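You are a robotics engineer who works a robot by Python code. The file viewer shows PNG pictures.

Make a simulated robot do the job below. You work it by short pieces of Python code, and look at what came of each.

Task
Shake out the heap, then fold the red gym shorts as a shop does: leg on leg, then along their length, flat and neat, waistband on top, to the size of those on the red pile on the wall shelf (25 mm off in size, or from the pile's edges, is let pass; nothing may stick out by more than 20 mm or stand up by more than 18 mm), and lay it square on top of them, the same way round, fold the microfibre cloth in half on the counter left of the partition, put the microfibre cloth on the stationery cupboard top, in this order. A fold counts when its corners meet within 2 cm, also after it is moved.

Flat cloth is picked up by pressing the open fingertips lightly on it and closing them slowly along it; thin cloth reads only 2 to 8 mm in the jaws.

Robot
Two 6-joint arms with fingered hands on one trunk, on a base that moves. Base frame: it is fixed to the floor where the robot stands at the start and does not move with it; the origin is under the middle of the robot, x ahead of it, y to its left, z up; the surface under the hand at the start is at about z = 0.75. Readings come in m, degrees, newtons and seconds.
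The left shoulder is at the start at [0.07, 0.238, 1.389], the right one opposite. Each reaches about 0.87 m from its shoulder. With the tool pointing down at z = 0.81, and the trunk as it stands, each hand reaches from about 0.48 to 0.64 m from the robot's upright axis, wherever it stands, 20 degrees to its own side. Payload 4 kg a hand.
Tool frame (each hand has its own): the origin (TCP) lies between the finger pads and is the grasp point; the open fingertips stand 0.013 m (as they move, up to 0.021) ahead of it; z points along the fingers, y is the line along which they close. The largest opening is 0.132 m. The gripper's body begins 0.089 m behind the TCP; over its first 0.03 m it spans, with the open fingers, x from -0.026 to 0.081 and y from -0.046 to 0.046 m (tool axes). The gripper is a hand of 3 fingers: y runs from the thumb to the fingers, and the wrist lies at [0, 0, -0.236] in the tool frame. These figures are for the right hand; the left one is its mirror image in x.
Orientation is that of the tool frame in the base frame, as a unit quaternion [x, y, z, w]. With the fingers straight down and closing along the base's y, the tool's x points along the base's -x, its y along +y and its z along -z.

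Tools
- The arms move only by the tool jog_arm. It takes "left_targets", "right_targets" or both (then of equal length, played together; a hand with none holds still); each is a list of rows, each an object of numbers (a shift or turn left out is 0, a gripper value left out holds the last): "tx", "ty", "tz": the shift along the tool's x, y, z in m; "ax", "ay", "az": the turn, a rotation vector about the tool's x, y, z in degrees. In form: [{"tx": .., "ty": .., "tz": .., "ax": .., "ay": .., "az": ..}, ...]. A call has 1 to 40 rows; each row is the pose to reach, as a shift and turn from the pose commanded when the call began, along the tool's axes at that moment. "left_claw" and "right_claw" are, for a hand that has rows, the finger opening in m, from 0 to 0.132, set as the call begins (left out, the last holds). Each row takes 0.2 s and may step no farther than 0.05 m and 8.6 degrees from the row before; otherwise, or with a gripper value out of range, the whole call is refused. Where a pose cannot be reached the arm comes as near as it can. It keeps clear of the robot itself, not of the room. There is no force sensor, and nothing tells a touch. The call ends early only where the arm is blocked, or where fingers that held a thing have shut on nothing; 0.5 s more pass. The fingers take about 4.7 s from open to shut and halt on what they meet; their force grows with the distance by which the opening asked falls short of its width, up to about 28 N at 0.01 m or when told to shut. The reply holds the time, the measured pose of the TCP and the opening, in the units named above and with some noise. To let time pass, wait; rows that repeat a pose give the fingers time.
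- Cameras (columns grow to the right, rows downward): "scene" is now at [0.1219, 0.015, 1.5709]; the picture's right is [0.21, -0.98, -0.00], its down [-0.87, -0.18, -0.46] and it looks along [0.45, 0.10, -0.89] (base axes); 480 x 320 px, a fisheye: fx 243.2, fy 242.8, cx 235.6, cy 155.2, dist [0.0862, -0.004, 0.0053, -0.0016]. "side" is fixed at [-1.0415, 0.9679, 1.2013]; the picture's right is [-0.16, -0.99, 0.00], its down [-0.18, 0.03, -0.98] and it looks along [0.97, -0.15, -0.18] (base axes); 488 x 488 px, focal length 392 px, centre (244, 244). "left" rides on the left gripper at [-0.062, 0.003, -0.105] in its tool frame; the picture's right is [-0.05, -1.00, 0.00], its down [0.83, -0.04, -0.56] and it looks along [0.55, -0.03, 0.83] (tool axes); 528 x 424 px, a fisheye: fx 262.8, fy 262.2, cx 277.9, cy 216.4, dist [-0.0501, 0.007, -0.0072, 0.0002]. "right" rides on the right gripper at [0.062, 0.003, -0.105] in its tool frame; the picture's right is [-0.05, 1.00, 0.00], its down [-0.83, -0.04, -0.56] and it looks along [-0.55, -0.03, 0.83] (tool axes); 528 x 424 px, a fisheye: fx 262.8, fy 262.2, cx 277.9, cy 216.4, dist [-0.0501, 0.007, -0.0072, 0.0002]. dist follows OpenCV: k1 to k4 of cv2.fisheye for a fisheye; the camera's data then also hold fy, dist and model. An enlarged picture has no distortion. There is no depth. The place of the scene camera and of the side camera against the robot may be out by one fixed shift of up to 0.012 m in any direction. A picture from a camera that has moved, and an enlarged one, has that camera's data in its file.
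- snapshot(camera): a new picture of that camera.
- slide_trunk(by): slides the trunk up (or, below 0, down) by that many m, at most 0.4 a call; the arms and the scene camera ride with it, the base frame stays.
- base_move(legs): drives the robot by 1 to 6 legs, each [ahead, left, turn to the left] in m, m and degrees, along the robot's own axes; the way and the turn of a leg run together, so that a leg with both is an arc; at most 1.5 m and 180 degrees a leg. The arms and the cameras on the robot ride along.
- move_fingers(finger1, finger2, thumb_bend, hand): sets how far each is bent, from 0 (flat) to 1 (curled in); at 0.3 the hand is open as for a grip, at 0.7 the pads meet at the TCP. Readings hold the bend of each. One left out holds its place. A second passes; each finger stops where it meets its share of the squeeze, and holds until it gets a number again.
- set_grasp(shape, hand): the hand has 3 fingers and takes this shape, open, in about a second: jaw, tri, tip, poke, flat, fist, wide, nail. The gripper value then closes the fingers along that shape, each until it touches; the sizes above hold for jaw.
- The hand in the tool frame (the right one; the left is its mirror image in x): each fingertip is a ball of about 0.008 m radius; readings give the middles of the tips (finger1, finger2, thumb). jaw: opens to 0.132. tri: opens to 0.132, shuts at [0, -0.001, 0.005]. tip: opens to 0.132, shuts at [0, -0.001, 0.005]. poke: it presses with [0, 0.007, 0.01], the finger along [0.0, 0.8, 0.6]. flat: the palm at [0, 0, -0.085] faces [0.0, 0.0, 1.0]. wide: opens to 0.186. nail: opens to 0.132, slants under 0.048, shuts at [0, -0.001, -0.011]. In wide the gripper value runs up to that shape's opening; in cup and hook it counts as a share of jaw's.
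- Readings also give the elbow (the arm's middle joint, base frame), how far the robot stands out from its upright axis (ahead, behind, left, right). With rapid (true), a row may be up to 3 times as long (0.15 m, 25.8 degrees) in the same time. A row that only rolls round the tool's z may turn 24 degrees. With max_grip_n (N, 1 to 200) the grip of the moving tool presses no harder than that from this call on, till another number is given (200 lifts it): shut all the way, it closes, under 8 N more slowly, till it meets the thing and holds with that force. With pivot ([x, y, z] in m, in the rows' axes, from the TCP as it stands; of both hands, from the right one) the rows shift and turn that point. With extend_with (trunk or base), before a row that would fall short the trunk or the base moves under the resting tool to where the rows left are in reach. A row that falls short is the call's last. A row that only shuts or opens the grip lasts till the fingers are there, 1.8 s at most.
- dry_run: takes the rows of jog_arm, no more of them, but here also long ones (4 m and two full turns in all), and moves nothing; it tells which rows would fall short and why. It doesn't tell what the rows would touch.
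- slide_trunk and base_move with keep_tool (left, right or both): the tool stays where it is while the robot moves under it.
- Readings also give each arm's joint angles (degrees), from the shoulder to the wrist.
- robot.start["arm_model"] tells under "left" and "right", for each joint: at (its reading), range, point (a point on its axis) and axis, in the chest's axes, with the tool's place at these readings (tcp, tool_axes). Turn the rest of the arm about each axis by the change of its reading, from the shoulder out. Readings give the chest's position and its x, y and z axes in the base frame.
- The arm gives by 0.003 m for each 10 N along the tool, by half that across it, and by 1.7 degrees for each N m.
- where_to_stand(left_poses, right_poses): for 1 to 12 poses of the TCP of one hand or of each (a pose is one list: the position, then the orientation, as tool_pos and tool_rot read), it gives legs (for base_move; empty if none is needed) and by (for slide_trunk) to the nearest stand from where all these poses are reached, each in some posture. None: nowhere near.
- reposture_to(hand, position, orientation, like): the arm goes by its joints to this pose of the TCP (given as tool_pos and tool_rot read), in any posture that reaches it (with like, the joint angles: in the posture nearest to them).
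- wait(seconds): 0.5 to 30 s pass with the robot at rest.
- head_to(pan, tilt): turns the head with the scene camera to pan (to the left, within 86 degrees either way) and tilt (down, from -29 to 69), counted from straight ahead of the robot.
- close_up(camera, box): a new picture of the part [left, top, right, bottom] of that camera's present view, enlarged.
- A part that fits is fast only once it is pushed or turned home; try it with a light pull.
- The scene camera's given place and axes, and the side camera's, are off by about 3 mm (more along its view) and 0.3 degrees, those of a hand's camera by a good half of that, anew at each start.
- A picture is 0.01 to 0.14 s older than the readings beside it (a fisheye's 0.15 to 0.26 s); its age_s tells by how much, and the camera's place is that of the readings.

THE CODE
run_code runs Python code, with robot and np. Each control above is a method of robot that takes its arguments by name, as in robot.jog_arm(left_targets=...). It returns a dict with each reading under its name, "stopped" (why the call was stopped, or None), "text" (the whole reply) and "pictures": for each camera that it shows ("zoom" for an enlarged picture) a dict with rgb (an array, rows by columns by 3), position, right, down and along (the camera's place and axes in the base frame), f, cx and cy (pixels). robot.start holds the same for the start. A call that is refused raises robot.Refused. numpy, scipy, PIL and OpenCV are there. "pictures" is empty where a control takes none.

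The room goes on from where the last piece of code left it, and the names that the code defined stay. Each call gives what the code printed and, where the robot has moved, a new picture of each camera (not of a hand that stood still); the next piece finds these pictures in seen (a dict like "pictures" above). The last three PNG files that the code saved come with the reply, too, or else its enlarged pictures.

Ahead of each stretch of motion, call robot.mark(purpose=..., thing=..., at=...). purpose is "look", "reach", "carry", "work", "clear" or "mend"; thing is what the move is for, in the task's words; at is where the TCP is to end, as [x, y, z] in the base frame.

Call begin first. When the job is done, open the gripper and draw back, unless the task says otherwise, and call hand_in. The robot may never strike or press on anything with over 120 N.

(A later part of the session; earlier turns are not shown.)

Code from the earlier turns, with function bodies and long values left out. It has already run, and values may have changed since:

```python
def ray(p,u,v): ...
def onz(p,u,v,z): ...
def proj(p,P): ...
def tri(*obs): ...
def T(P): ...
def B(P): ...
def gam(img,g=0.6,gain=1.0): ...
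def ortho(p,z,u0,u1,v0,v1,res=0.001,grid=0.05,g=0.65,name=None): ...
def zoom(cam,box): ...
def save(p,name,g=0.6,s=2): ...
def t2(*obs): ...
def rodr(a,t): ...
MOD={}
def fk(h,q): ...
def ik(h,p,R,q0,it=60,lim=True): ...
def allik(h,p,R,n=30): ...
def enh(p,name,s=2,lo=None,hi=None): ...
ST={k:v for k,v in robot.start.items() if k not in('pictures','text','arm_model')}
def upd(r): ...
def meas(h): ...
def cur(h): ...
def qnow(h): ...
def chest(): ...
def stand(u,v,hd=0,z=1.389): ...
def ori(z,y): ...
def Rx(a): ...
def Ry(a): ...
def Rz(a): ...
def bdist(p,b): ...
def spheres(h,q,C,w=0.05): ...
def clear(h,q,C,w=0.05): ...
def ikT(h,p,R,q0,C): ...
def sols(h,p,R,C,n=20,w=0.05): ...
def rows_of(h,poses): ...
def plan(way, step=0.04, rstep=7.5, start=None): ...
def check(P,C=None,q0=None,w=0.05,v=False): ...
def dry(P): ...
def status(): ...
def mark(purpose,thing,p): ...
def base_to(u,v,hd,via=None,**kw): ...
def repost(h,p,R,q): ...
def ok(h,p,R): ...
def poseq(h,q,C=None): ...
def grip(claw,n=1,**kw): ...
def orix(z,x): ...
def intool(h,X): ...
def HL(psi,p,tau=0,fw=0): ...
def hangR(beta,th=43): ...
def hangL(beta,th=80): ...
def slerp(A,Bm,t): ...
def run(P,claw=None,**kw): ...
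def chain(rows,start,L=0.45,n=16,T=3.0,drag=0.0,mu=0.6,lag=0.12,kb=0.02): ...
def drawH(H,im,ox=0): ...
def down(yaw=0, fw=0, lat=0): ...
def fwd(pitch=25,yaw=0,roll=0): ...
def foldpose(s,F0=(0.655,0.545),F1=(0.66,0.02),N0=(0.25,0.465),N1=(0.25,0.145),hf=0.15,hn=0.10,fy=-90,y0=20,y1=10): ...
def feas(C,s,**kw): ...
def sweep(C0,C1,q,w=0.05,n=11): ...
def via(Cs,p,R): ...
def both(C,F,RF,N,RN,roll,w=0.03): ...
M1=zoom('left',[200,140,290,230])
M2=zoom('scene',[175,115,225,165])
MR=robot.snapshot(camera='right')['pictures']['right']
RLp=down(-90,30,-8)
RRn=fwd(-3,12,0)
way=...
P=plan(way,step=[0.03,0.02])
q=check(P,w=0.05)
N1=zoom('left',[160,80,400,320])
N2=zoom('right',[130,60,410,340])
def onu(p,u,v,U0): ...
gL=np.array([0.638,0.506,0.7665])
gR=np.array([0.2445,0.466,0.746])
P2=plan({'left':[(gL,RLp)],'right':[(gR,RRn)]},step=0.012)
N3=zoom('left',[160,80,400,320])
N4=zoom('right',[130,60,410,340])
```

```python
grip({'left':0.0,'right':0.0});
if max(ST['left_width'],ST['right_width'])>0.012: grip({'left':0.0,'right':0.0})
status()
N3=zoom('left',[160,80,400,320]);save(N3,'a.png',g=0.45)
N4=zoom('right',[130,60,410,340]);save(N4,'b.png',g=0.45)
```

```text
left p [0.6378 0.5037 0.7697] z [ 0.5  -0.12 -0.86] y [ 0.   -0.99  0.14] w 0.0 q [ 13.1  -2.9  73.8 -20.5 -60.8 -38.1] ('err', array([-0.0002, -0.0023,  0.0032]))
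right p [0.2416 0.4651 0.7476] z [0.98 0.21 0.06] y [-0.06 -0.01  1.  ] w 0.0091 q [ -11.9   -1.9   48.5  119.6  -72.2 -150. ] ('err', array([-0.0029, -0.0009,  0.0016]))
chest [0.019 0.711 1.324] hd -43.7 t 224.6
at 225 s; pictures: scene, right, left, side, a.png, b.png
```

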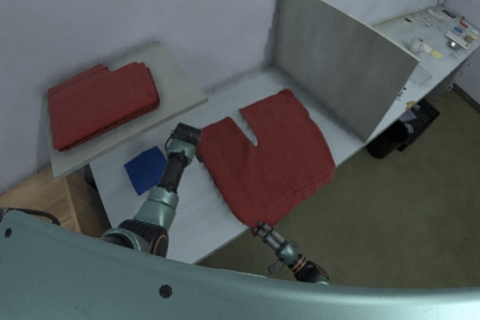

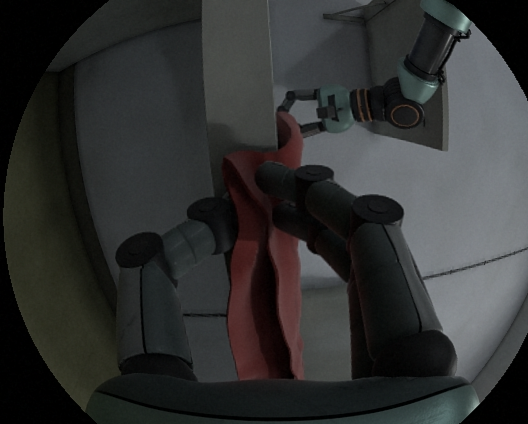

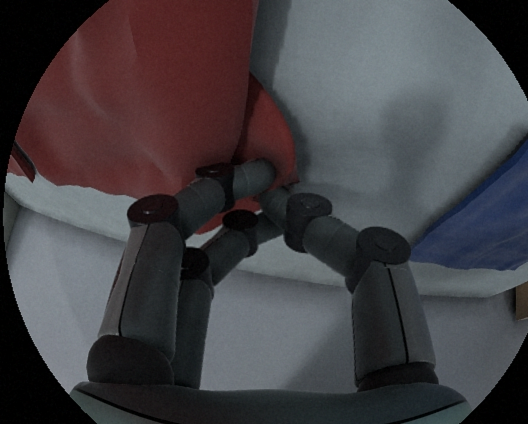

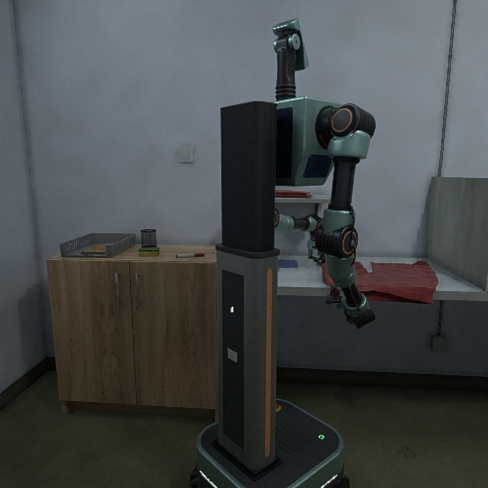

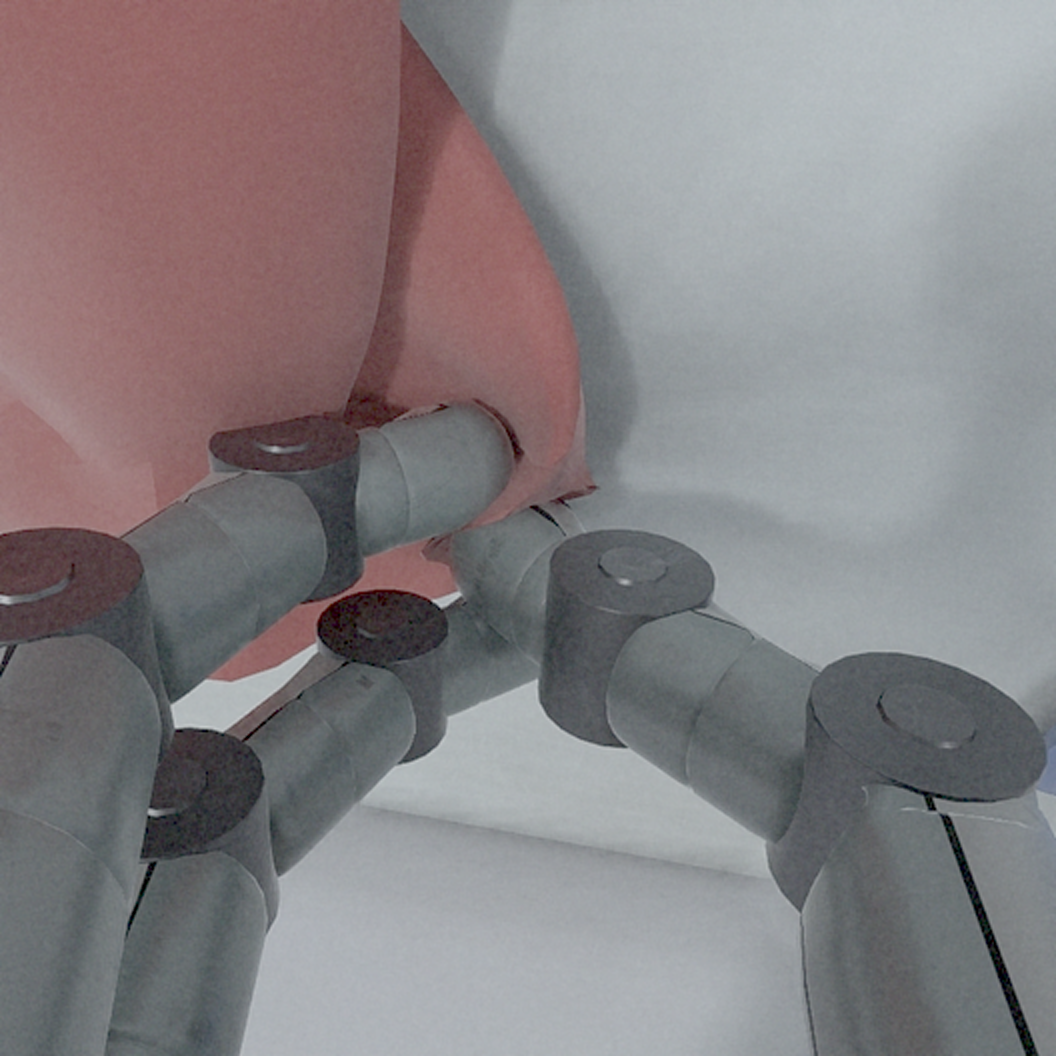

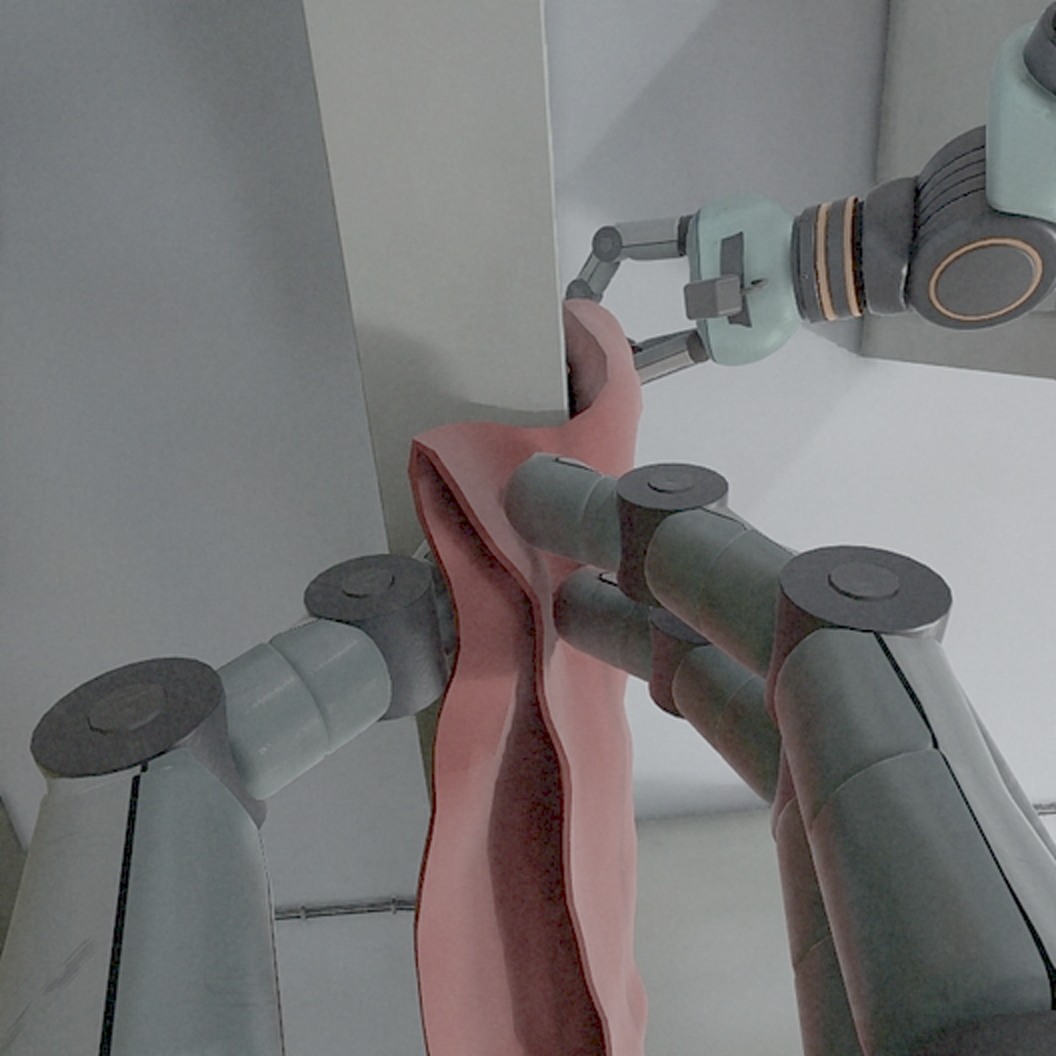

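```python
mark('work','red gym shorts',[0.655,0.53,0.80])
run({'right':[(gR+[-0.004,0,0.001],RRn),(gR+[-0.007,0,0.002],RRn),(gR+[-0.007,0,0.003],RRn)]},claw={'right':0.0});print(ST['right_width'])
way={'left':[([0.642,0.512,0.782],down(-90,32,-20)),([0.652,0.53,0.80],down(-90,25,-40))],
     'right':[([0.239,0.466,0.765],fwd(5,12,5)),([0.243,0.465,0.785],fwd(15,12,20))]}
P=plan(way,step=0.012);check(P,w=0)
run(P);status()
G0=robot.snapshot(camera='scene')['pictures']['scene']
ortho(G0,0.757,0.15,0.8,-0.12,0.66,res=0.0008,name='a.png',g=0.5)
N3=zoom('left',[160,80,400,320]);save(N3,'b.png',g=0.45)
N4=zoom('right',[130,60,410,340]);save(N4,'c.png',g=0.45)
```

```text
0.0042
left rows 5 ikerr 0.0000 maxdq 13 clear (0.034, 'shelf', 'wrist', 0) qend [  1.  15.  85.  28. -41. -45.]
right rows 5 ikerr 0.0001 maxdq 12 clear (0.105, 'counter', 'palm', 0) qend [-28.  -4.  89.  89. -53. -96.]
arm-arm 0.272
left p [0.6516 0.5294 0.7998] z [ 0.42 -0.58 -0.7 ] y [-0.   -0.77  0.64] w 0.0 q [  0.4  15.   85.7  27.4 -41.6 -44.4] ('err', array([-0.0004, -0.0006, -0.0002]))
right p [0.2427 0.465  0.7843] z [ 0.94  0.21 -0.26] y [ 0.31 -0.28  0.91] w 0.0042 q [-28.5  -3.8  88.8  89.4 -53.2 -96. ] ('err', array([-0.0003, -0.    , -0.0007]))
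chest [0.021 0.711 1.324] hd -43.7 t 228.0
at 228 s; pictures: scene, right, left, side, a.png, b.png, c.png
```

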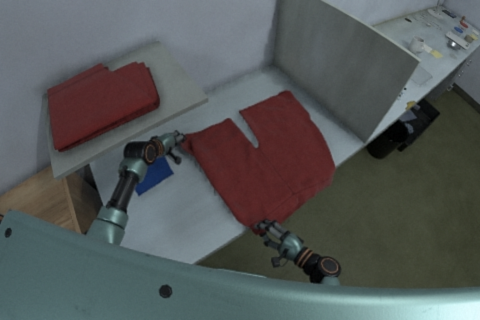

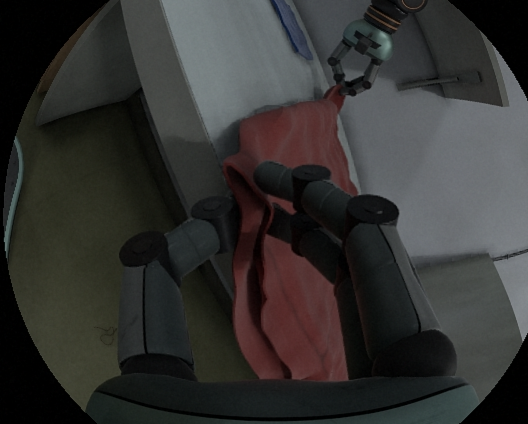

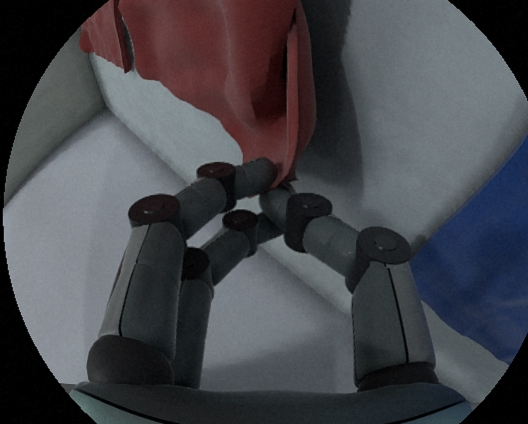

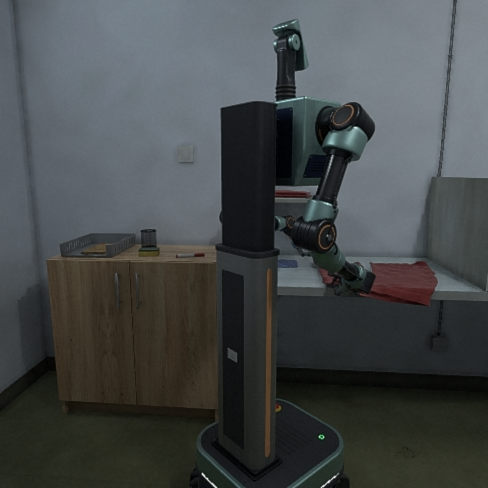

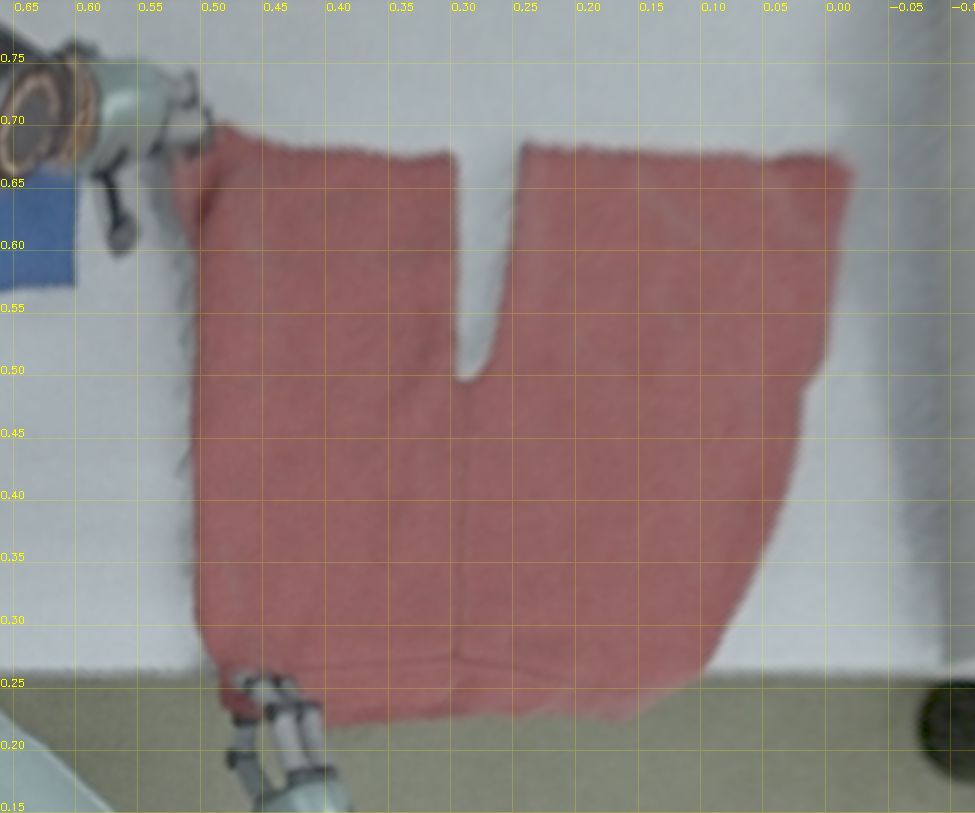

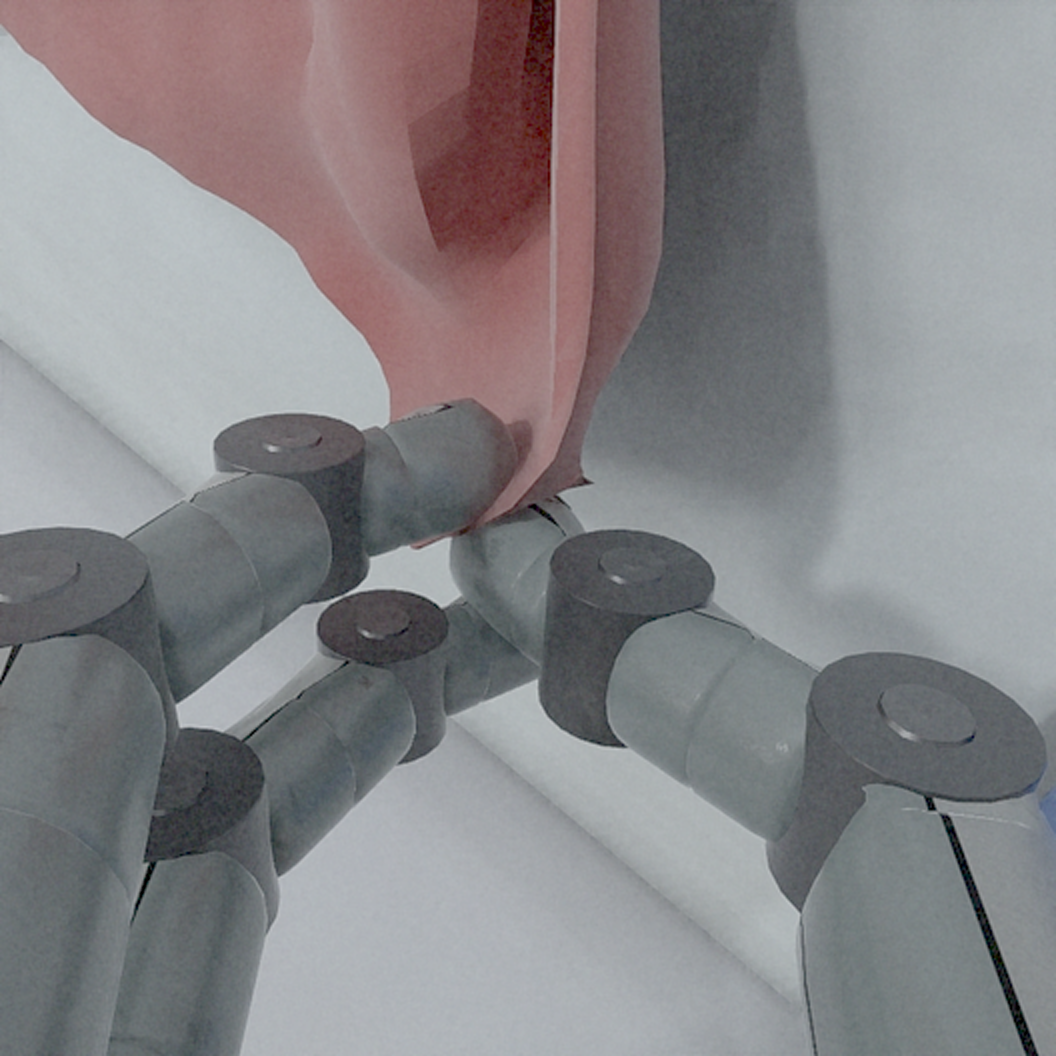

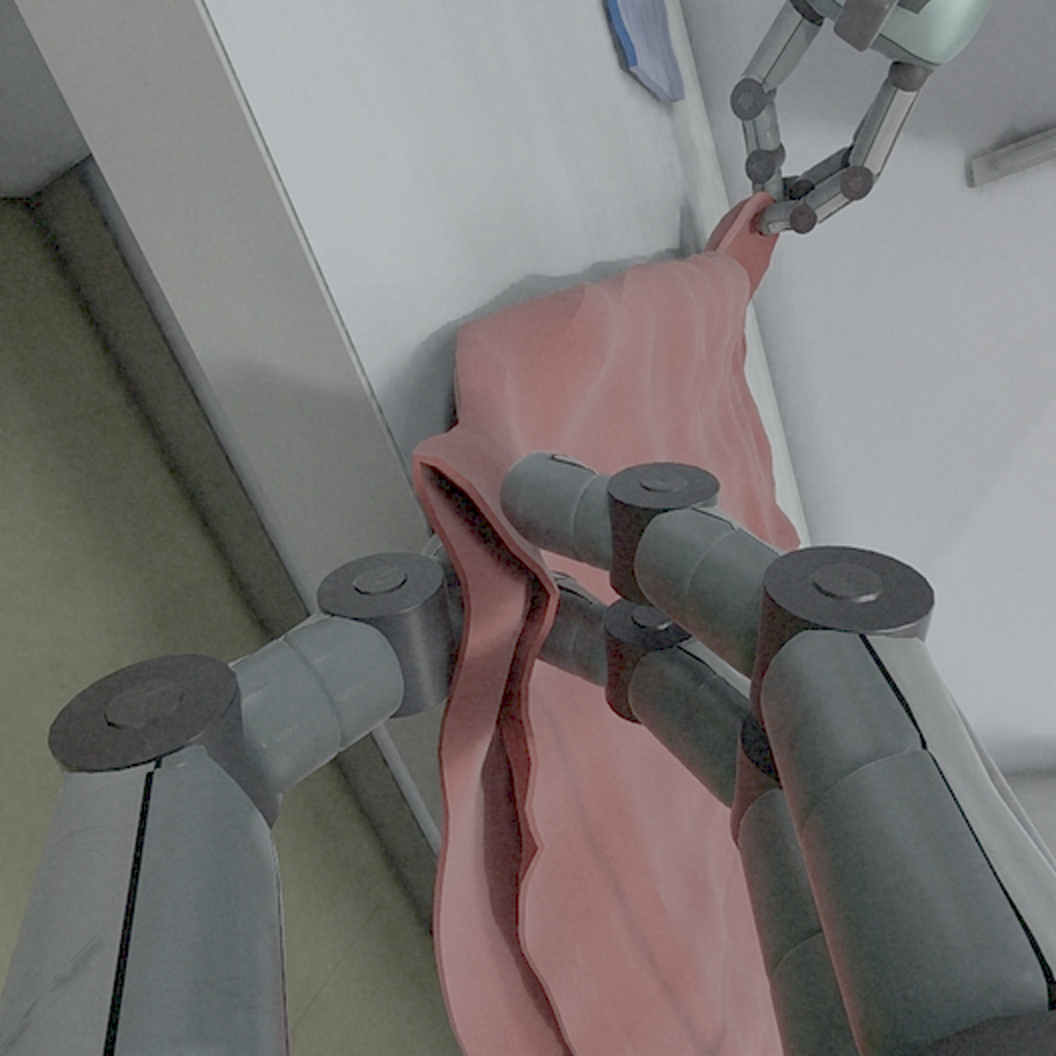

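```python
way={'left':[([0.66,0.545,0.83],down(-90,20,-55)),([0.666,0.55,0.858],down(-90,15,-63))],
     'right':[([0.244,0.46,0.815],fwd(20,12,35)),([0.245,0.45,0.84],fwd(22,12,50))]}
P=plan(way,step=0.012);check(P,w=0)
mark('work','red gym shorts',[0.666,0.55,0.858])
run(P);status()
G0=robot.snapshot(camera='scene')['pictures']['scene']
ortho(G0,0.757,0.15,0.8,-0.12,0.66,res=0.0008,name='a.png',g=0.5)
enh(zoom('scene',[150,70,350,250]),'b.png')
```

```text
left rows 6 ikerr 0.0001 maxdq 14 clear (0.032, 'shelf', 'fore', 5) qend [ -2.  29.  80.  89. -36. -78.]
right rows 6 ikerr 0.0000 maxdq 10 clear (0.115, 'counter', 'palm', 0) qend [-32.  -5. 108.  69. -54. -43.]
arm-arm 0.306
left p [0.666  0.55   0.8578] z [ 0.26 -0.86 -0.44] y [-0.   -0.45  0.89] w 0.0 q [ -2.1  29.2  80.8  89.2 -35.9 -78.1] ('err', array([ 0.    , -0.    , -0.0002]))
right p [0.2447 0.4503 0.8391] z [ 0.9   0.19 -0.38] y [ 0.4  -0.7   0.59] w 0.0042 q [-32.8  -5.  108.   68.7 -54.6 -42.9] ('err', array([-0.0003,  0.0003, -0.0009]))
chest [0.022 0.712 1.324] hd -43.7 t 229.6
at 230 s; pictures: scene, right, left, side, a.png, b.png
```

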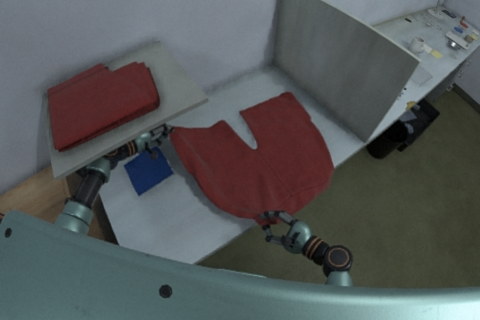

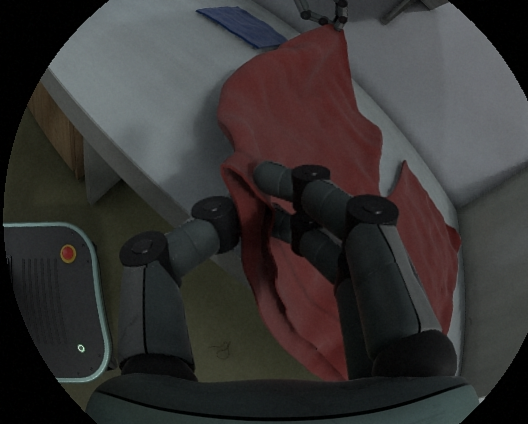

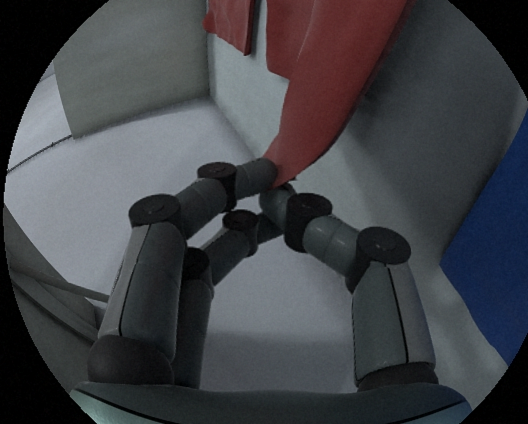

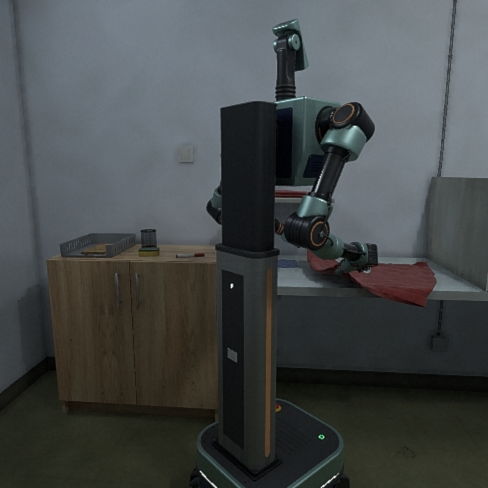

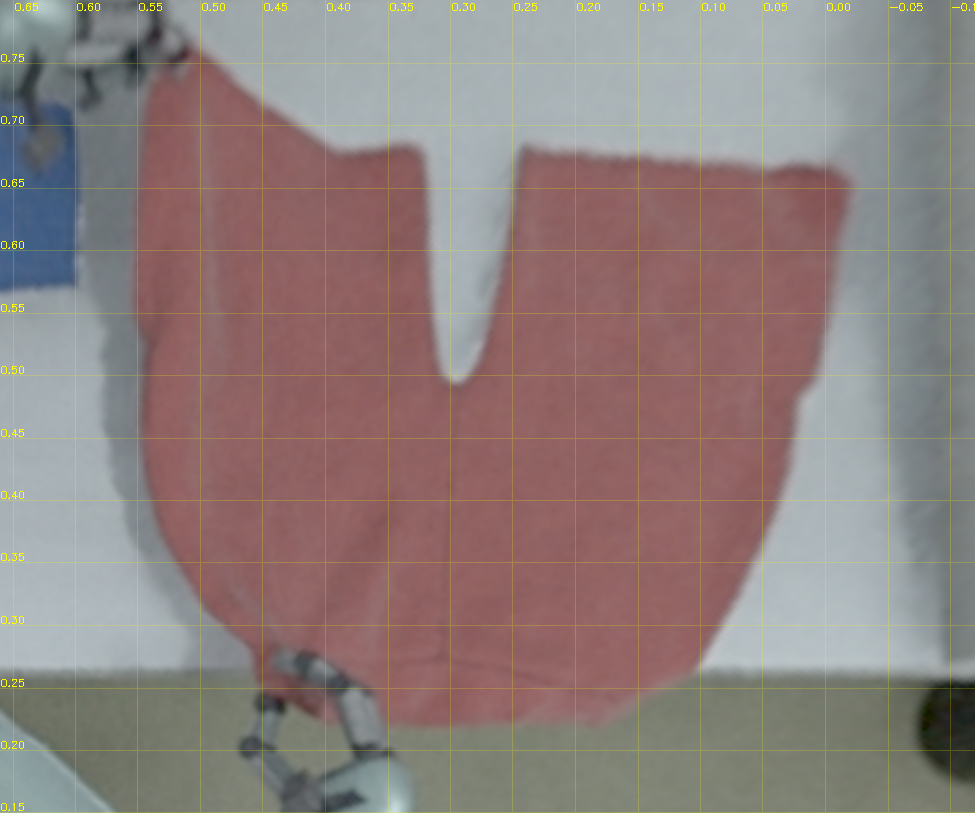

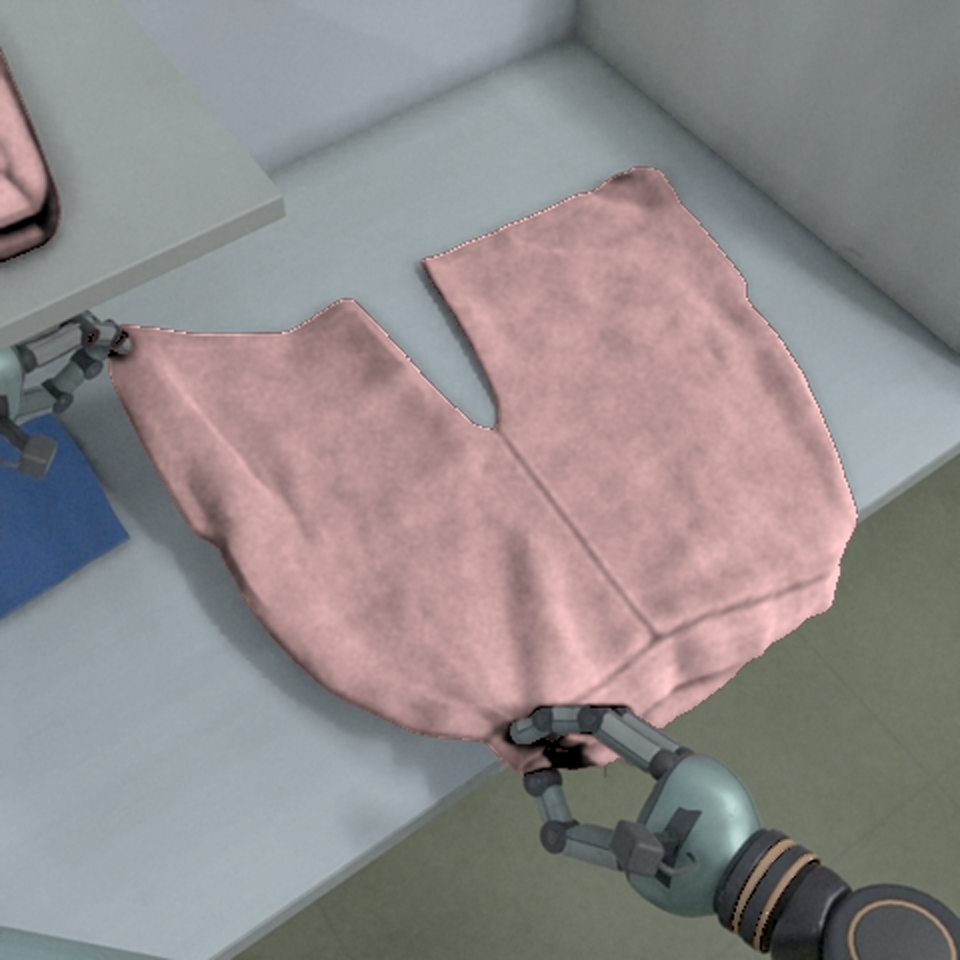

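```python
def simseq(seq,w=0.0,verbose=True):
    C=chest();q={h:qnow(h) for h in MOD};pose={h:cur(h) for h in MOD}
    for kind,a in seq:
        if kind=='arm':
            P=plan({h:[a[h]] for h in a},start=pose,step=0.02);q.update(check(P,C=C,q0=q,w=w));pose.update({h:(np.array(a[h][0],float),a[h][1]) for h in a})
        else:
            C1=stand(a[0],a[1],a[2],C[0][2]+(a[3] if len(a)>3 else 0));sweep(C,C1,q,w=w);M=C1[1]@C[1].T
            pose={h:(C1[0]+M@(pose[h][0]-C[0]),M@pose[h][1]) for h in pose};C=C1;print('after base',{h:np.round(pose[h][0],3) for h in pose})
    return C,q,pose
seq=[('arm',{'left':([0.66,0.45,0.862],down(-90,24,-62)),'right':([0.243,0.42,0.855],fwd(22,14,70))}),
     ('base',(0.02,0.55,-43.7)),
     ('arm',{'left':([0.655,0.19,0.87],down(-90,26,-45)),'right':([0.238,0.25,0.86],fwd(22,12,125))}),
     ('base',(0.05,0.43,-46)),
     ('arm',{'left':([0.65,0.04,0.82],down(-90,20,-15)),'right':([0.234,0.155,0.80],fwd(18,6,160))}),
     ('arm',{'left':([0.648,0.015,0.785],down(-90,18,-8)),'right':([0.232,0.15,0.775],fwd(15,6,170))})]
_=simseq(seq)
```

```text
left rows 6 ikerr 0.0000 maxdq 6 clear (0.036, 'shelf', 'fore', 0) qend [  6.  12.  80.  55. -30. -60.]
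right rows 6 ikerr 0.0001 maxdq 4 clear (0.148, 'counter', 'palm', 0) qend [-29.   1. 109.  71. -56. -18.]
arm-arm 0.299
left (0.041, 'shelf', 'wrist', np.float64(0.0))
right (0.159, 'counter', 'palm', np.float64(0.0))
after base {'left': array([0.659, 0.288, 0.863]), 'right': array([0.242, 0.258, 0.855])}
left rows 8 ikerr 0.0000 maxdq 7 clear (0.017, 'shelf', 'fore', 6) qend [ 22.  -3.  71.  10. -43. -40.]
right rows 8 ikerr 0.0002 maxdq 7 clear (0.161, 'counter', 'palm', 0) qend [-30.   2. 110.  72. -54.  39.]
arm-arm 0.259
left (0.022, 'shelf', 'fore', np.float64(0.0))
right (0.151, 'counter', 'palm', np.float64(1.0))
after base {'left': array([0.67 , 0.045, 0.87 ]), 'right': array([0.256, 0.121, 0.86 ])}
left rows 5 ikerr 0.0153 maxdq 10 clear (0.092, 'part', 'finger', 3) qend [ 40.  -8.  43. -16. -60. -32.]
right rows 5 ikerr 0.0000 maxdq 3 clear (0.126, 'counter', 'palm', 4) qend [-33.  -0.  97.  88. -49.  51.]
arm-arm 0.254
left rows 3 ikerr 0.0456 maxdq 14 clear (0.088, 'part', 'finger', 0) qend [ 48.  -8.  26. -19. -58. -28.]
right rows 3 ikerr 0.0000 maxdq 3 clear (0.118, 'counter', 'palm', 2) qend [-29.   1.  87.  98. -50.  50.]
arm-arm 0.307
at 230 s; pictures: none, as the robot has not moved
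```

```python
for b in((0.06,0.40,-50),(0.07,0.41,-53),(0.05,0.39,-50),(0.08,0.40,-52),(0.05,0.42,-55)):
    print(b,both(stand(*b,1.324),[0.648,0.012,0.782],down(-90,12,-8),[0.232,0.15,0.775],fwd(15,6,170),170))
seq=[('arm',{'left':([0.66,0.46,0.862],down(-90,26,-62)),'right':([0.243,0.425,0.852],fwd(22,14,70))}),
     ('base',(0.04,0.575,-46)),
     ('arm',{'left':([0.645,0.225,0.855],down(-90,28,-55)),'right':([0.228,0.305,0.875],fwd(22,12,115))}),
     ('base',(0.065,0.455,-48.5)),
     ]
_=simseq(seq)
```

```text
(0.06, 0.4, -50) (np.float64(0.0), np.float64(0.0), (0.045, 'part', 'finger'), (0.118, 'counter', 'palm'), array([ 51.,  -5.,  19., -10., -57., -31.]), array([-31.,  -3.,  88.,  93., -53.,  49.]))
(0.07, 0.41, -53) (np.float64(0.0), np.float64(0.0), (0.045, 'part', 'finger'), (0.118, 'counter', 'palm'), array([ 44.,  -3.,  31.,  -9., -63., -31.]), array([-29.,  -2.,  87.,  91., -56.,  51.]))
(0.05, 0.39, -50) (np.float64(0.0), np.float64(0.0), (0.045, 'part', 'finger'), (0.118, 'counter', 'palm'), array([ 49.,  -4.,  23.,  -8., -59., -33.]), array([-31.,  -5.,  87.,  91., -53.,  49.]))
(0.08, 0.4, -52) (np.float64(0.0), np.float64(0.0), (0.045, 'part', 'finger'), (0.118, 'counter', 'palm'), array([ 40.,  -5.,  38., -10., -66., -32.]), array([-32.,  -2.,  88.,  93., -55.,  49.]))
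(0.05, 0.42, -55) (np.float64(0.0), np.float64(0.0), (0.045, 'part', 'finger'), (0.118, 'counter', 'palm'), array([ 53.,  -0.,  16.,  -7., -55., -31.]), array([-25.,  -5.,  84.,  86., -57.,  53.]))
left rows 5 ikerr 0.0000 maxdq 7 clear (0.037, 'shelf', 'fore', 0) qend [  4.  12.  82.  52. -28. -58.]
right rows 5 ikerr 0.0001 maxdq 5 clear (0.148, 'counter', 'palm', 0) qend [-29.   0. 108.  71. -56. -18.]
arm-arm 0.297
left (0.042, 'shelf', 'wrist', np.float64(0.0))
right (0.153, 'counter', 'palm', np.float64(1.0))
after base {'left': array([0.668, 0.297, 0.863]), 'right': array([0.25 , 0.279, 0.852])}
left rows 6 ikerr 0.0000 maxdq 6 clear (0.035, 'shelf', 'wrist', 3) qend [ 11.  -1.  77.  18. -30. -40.]
right rows 6 ikerr 0.0001 maxdq 8 clear (0.159, 'counter', 'palm', 0) qend [-36.   0. 116.  70. -57.  28.]
arm-arm 0.242
left (0.042, 'shelf', 'fore', np.float64(0.0))
right (0.173, 'counter', 'palm', np.float64(1.0))
after base {'left': array([0.654, 0.079, 0.855]), 'right': array([0.241, 0.177, 0.875])}
at 230 s; pictures: none, as the robot has not moved
```

```python
def back(Cfrom,Cto,p,R):
    M=Cfrom[1]@Cto[1].T;return Cfrom[0]+M@(np.array(p)-Cto[0]),M@R
B1_=(0.045,0.575,-47.5);B2_=(0.078,0.41,-52)
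mf=back(stand(*B1_,1.324),stand(*B2_,1.324),[0.657,0.075,0.865],down(-90,24,-52))
mn=back(stand(*B1_,1.324),stand(*B2_,1.324),[0.243,0.165,0.825],fwd(22,10,125));print(mf[0],mn[0])
seq=[('arm',{'left':([0.66,0.47,0.862],down(-90,26,-62)),'right':([0.24,0.445,0.845],fwd(22,14,70))}),
     ('base',B1_),('arm',{'left':mf,'right':mn}),('base',B2_),
     ('arm',{'left':([0.652,0.035,0.82],down(-90,16,-20)),'right':([0.236,0.155,0.795],fwd(18,6,160))}),
     ('arm',{'left':([0.648,0.015,0.785],down(-90,12,-8)),'right':([0.232,0.15,0.775],fwd(15,6,170))})]
_=simseq(seq)
```

```text
[0.6485 0.2865 0.865 ] [0.2287 0.3437 0.825 ]
left rows 5 ikerr 0.0000 maxdq 7 clear (0.037, 'shelf', 'fore', 0) qend [  3.  14.  83.  54. -28. -58.]
right rows 5 ikerr 0.0001 maxdq 4 clear (0.147, 'counter', 'palm', 0) qend [-32.  -3. 108.  70. -56. -22.]
arm-arm 0.298
left (0.042, 'shelf', 'wrist', np.float64(0.0))
right (0.151, 'counter', 'palm', np.float64(0.9))
after base {'left': array([0.666, 0.291, 0.863]), 'right': array([0.246, 0.294, 0.845])}
left rows 8 ikerr 0.0000 maxdq 6 clear (0.007, 'shelf', 'wrist', 7) qend [  2.   7.  91.  18. -39. -31.]
right rows 8 ikerr 0.0001 maxdq 6 clear (0.143, 'counter', 'palm', 7) qend [-36.  -5. 106.  71. -59.  25.]
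arm-arm 0.280
left (0.007, 'shelf', 'wrist', np.float64(0.0))
right (0.134, 'counter', 'palm', np.float64(1.0))
after base {'left': array([0.657, 0.075, 0.865]), 'right': array([0.243, 0.165, 0.825])}
left rows 5 ikerr 0.0000 maxdq 8 clear (0.078, 'shelf', 'fore', 0) qend [ 25.  -2.  67.  -3. -67. -34.]
right rows 5 ikerr 0.0000 maxdq 5 clear (0.122, 'counter', 'palm', 4) qend [-34.  -3.  96.  85. -54.  48.]
arm-arm 0.269
left rows 3 ikerr 0.0001 maxdq 15 clear (0.056, 'part', 'finger', 2) qend [ 43.  -5.  35. -10. -65. -31.]
right rows 3 ikerr 0.0000 maxdq 3 clear (0.118, 'counter', 'palm', 1) qend [-31.  -1.  88.  93. -55.  50.]
arm-arm 0.284
at 230 s; pictures: none, as the robot has not moved
```

```python
P=plan({'left':[([0.648,0.47,0.858],down(-90,24,-62))],'right':[([0.24,0.44,0.838],fwd(22,16,100))]},step=0.018);check(P,w=0)
mark('work','red gym shorts',[0.655,0.08,0.86])
run(P)
base_to(0.046,0.665,-45.5,keep_tool='right');status()
sweep(chest(),stand(*B2_,1.324),{h:qnow(h) for h in MOD},w=0)
print(back(stand(*B2_,1.324),chest(),*cur('left'))[0],back(stand(*B2_,1.324),chest(),*cur('right'))[0])
enh(zoom('scene',[150,70,350,250]),'b.png')
```

```text
left rows 7 ikerr 0.0000 maxdq 5 clear (0.036, 'shelf', 'fore', 0) qend [  2.  14.  83.  56. -29. -60.]
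right rows 7 ikerr 0.0002 maxdq 8 clear (0.144, 'counter', 'palm', 6) qend [-29.  -1. 106.  72. -57.   8.]
arm-arm 0.292
left p [0.6661 0.3972 0.8576] z [ 0.38 -0.82 -0.43] y [-0.02 -0.47  0.88] w 0.0 q [  1.1  13.9  84.4  55.4 -29.  -59.4] 
right p [0.2402 0.4391 0.8373] z [ 0.89  0.26 -0.38] y [ 0.21 -0.96 -0.16] w 0.0042 q [-38.1  -6.8 110.   68.6 -59.8   1.3] 
chest [0.049 0.658 1.324] hd -45.5 t 233.5
left (0.043, 'shelf', 'wrist', np.float64(0.0))
right (0.146, 'counter', 'palm', np.float64(0.0))
[0.6625 0.0805 0.8597] [0.2441 0.1701 0.8385]
at 234 s; pictures: scene, right, left, side, b.png
```

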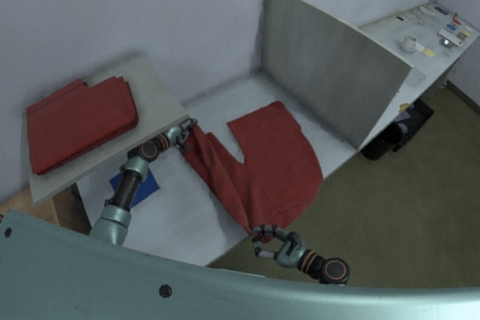

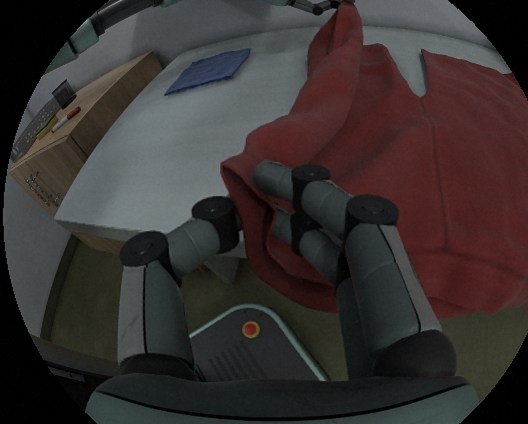

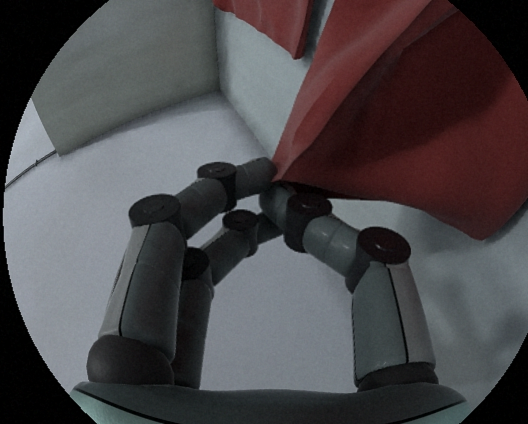

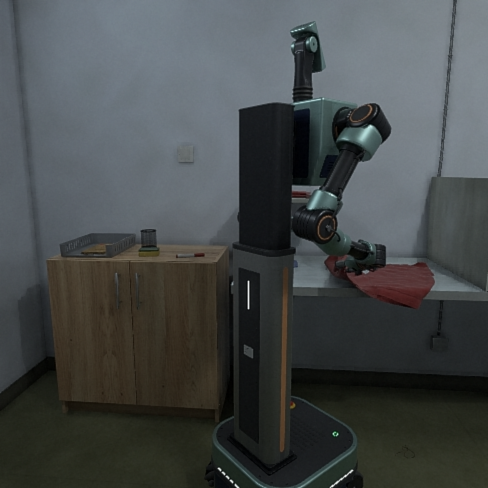

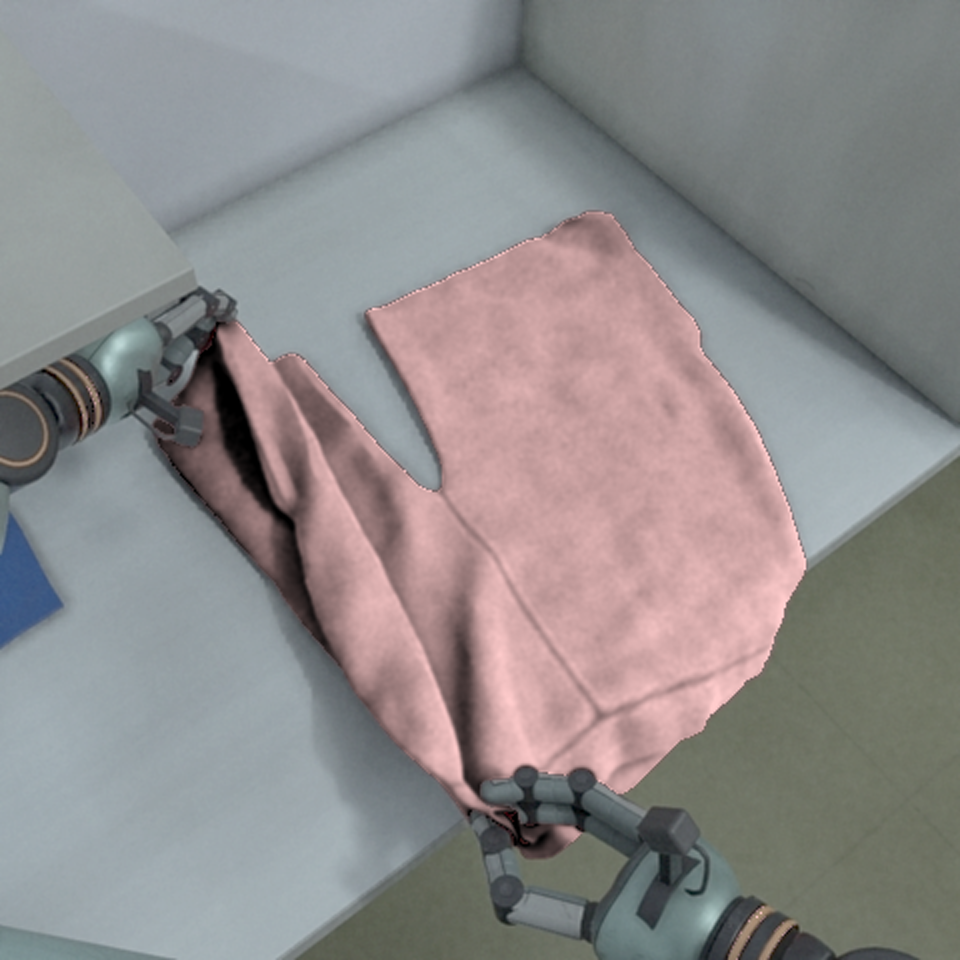

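```python
import inspect
status()
```

```text
left p [0.6661 0.3972 0.8576] z [ 0.38 -0.82 -0.43] y [-0.02 -0.47  0.88] w 0.0 q [  1.1  13.9  84.4  55.4 -29.  -59.4] 
right p [0.2402 0.4391 0.8373] z [ 0.89  0.26 -0.38] y [ 0.21 -0.96 -0.16] w 0.0042 q [-38.1  -6.8 110.   68.6 -59.8   1.3] 
chest [0.049 0.658 1.324] hd -45.5 t 233.5
at 234 s; pictures: none, as the robot has not moved
```

```python
ps=robot.snapshot(camera='scene')['pictures']['scene']
save(ps,'a.png')
ortho(ps,0.755,0.15,0.8,-0.1,0.75,res=0.001,name='b.png')
save(robot.snapshot(camera='side')['pictures']['side'],'c.png')
C,q,pose=simseq([('base',(0.078,0.41,-52)),('arm',{'left':([0.652,0.035,0.82],down(-90,16,-20)),'right':([0.236,0.155,0.795],fwd(18,6,160))}),('arm',{'left':([0.648,0.015,0.785],down(-90,12,-8)),'right':([0.232,0.15,0.775],fwd(15,6,170))})])
```

```text
left (0.043, 'shelf', 'wrist', np.float64(0.0))
right (0.146, 'counter', 'palm', np.float64(0.0))
after base {'left': array([0.662, 0.081, 0.859]), 'right': array([0.244, 0.17 , 0.838])}
left rows 9 ikerr 0.0001 maxdq 11 clear (0.053, 'shelf', 'fore', 0) qend [ 25.  -2.  67.  -3. -67. -34.]
right rows 9 ikerr 0.0002 maxdq 6 clear (0.122, 'counter', 'palm', 8) qend [-34.  -3.  96.  85. -54.  48.]
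arm-arm 0.274
left rows 3 ikerr 0.0001 maxdq 15 clear (0.056, 'part', 'finger', 2) qend [ 43.  -5.  35. -10. -65. -31.]
right rows 3 ikerr 0.0000 maxdq 3 clear (0.118, 'counter', 'palm', 1) qend [-31.  -1.  88.  93. -55.  50.]
arm-arm 0.284
at 234 s; pictures: a.png, b.png, c.png
```

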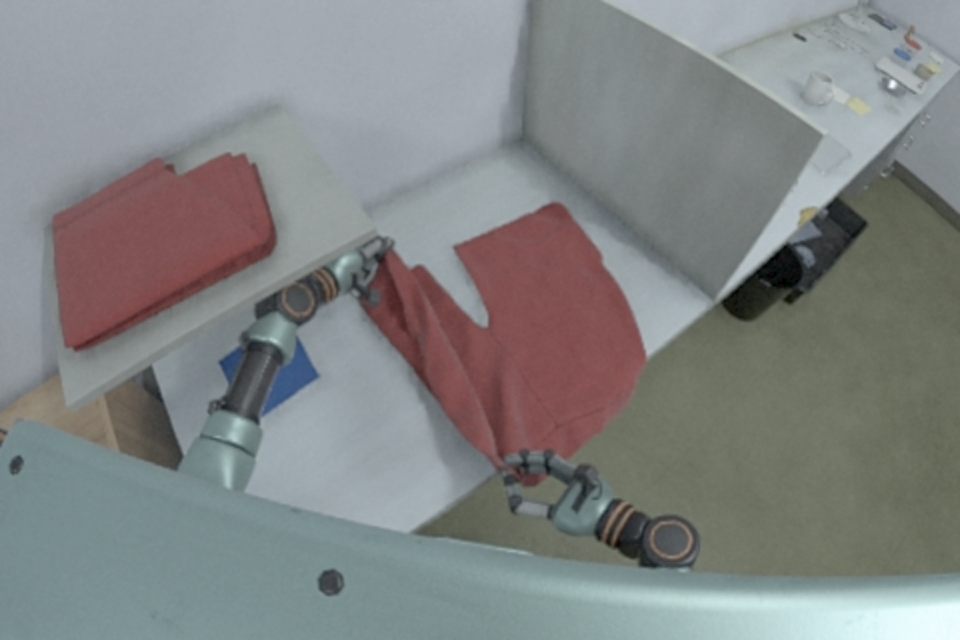

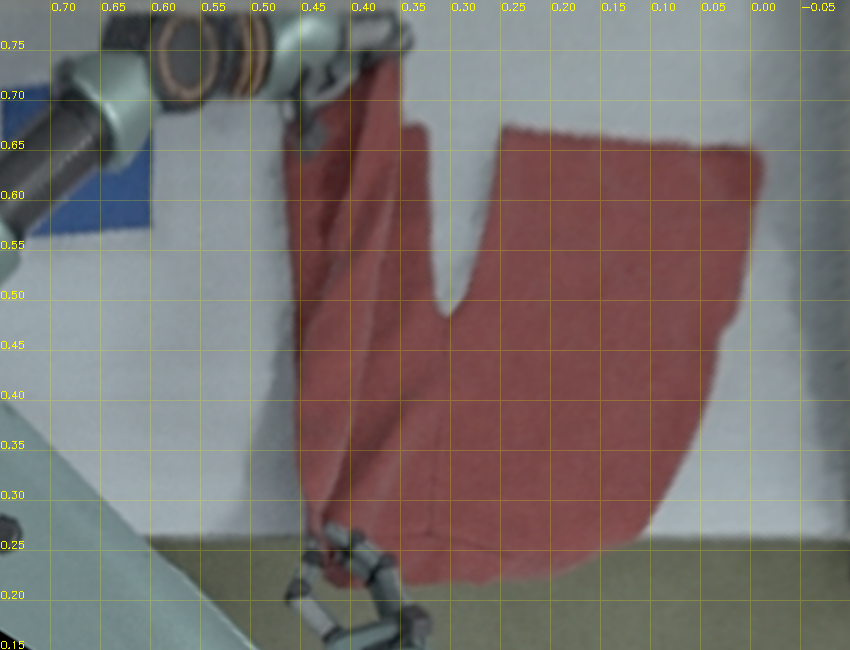

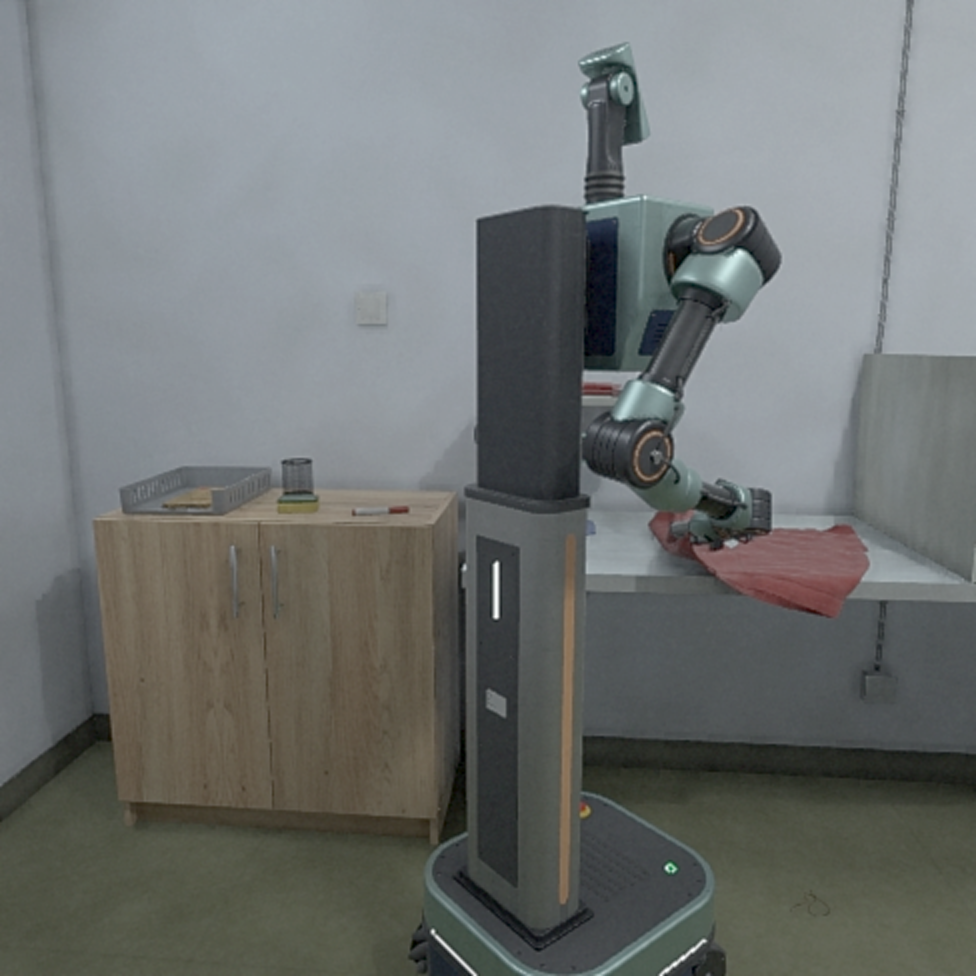

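```python
mark('work','red gym shorts: leg on leg',[0.66,0.08,0.86])
r=base_to(0.078,0.41,-52)
status()
ps=robot.snapshot(camera='scene')['pictures']['scene']
save(ps,'a.png')
ortho(ps,0.755,0.15,0.8,-0.1,0.55,res=0.0008,name='b.png')
save(robot.snapshot(camera='side')['pictures']['side'],'c.png')
```

```text
left p [0.6683 0.0805 0.8578] z [ 0.29 -0.86 -0.43] y [-0.07 -0.47  0.88] w 0.0 q [  1.2  13.8  84.3  55.5 -29.  -59.5] 
right p [0.2495 0.1675 0.8375] z [ 0.91  0.16 -0.38] y [ 0.11 -0.98 -0.16] w 0.0042 q [-37.9  -6.8 110.   68.6 -59.8   1.5] 
chest [0.082 0.407 1.324] hd -51.7 t 236.6
at 237 s; pictures: scene, right, left, side, a.png, b.png, c.png
```

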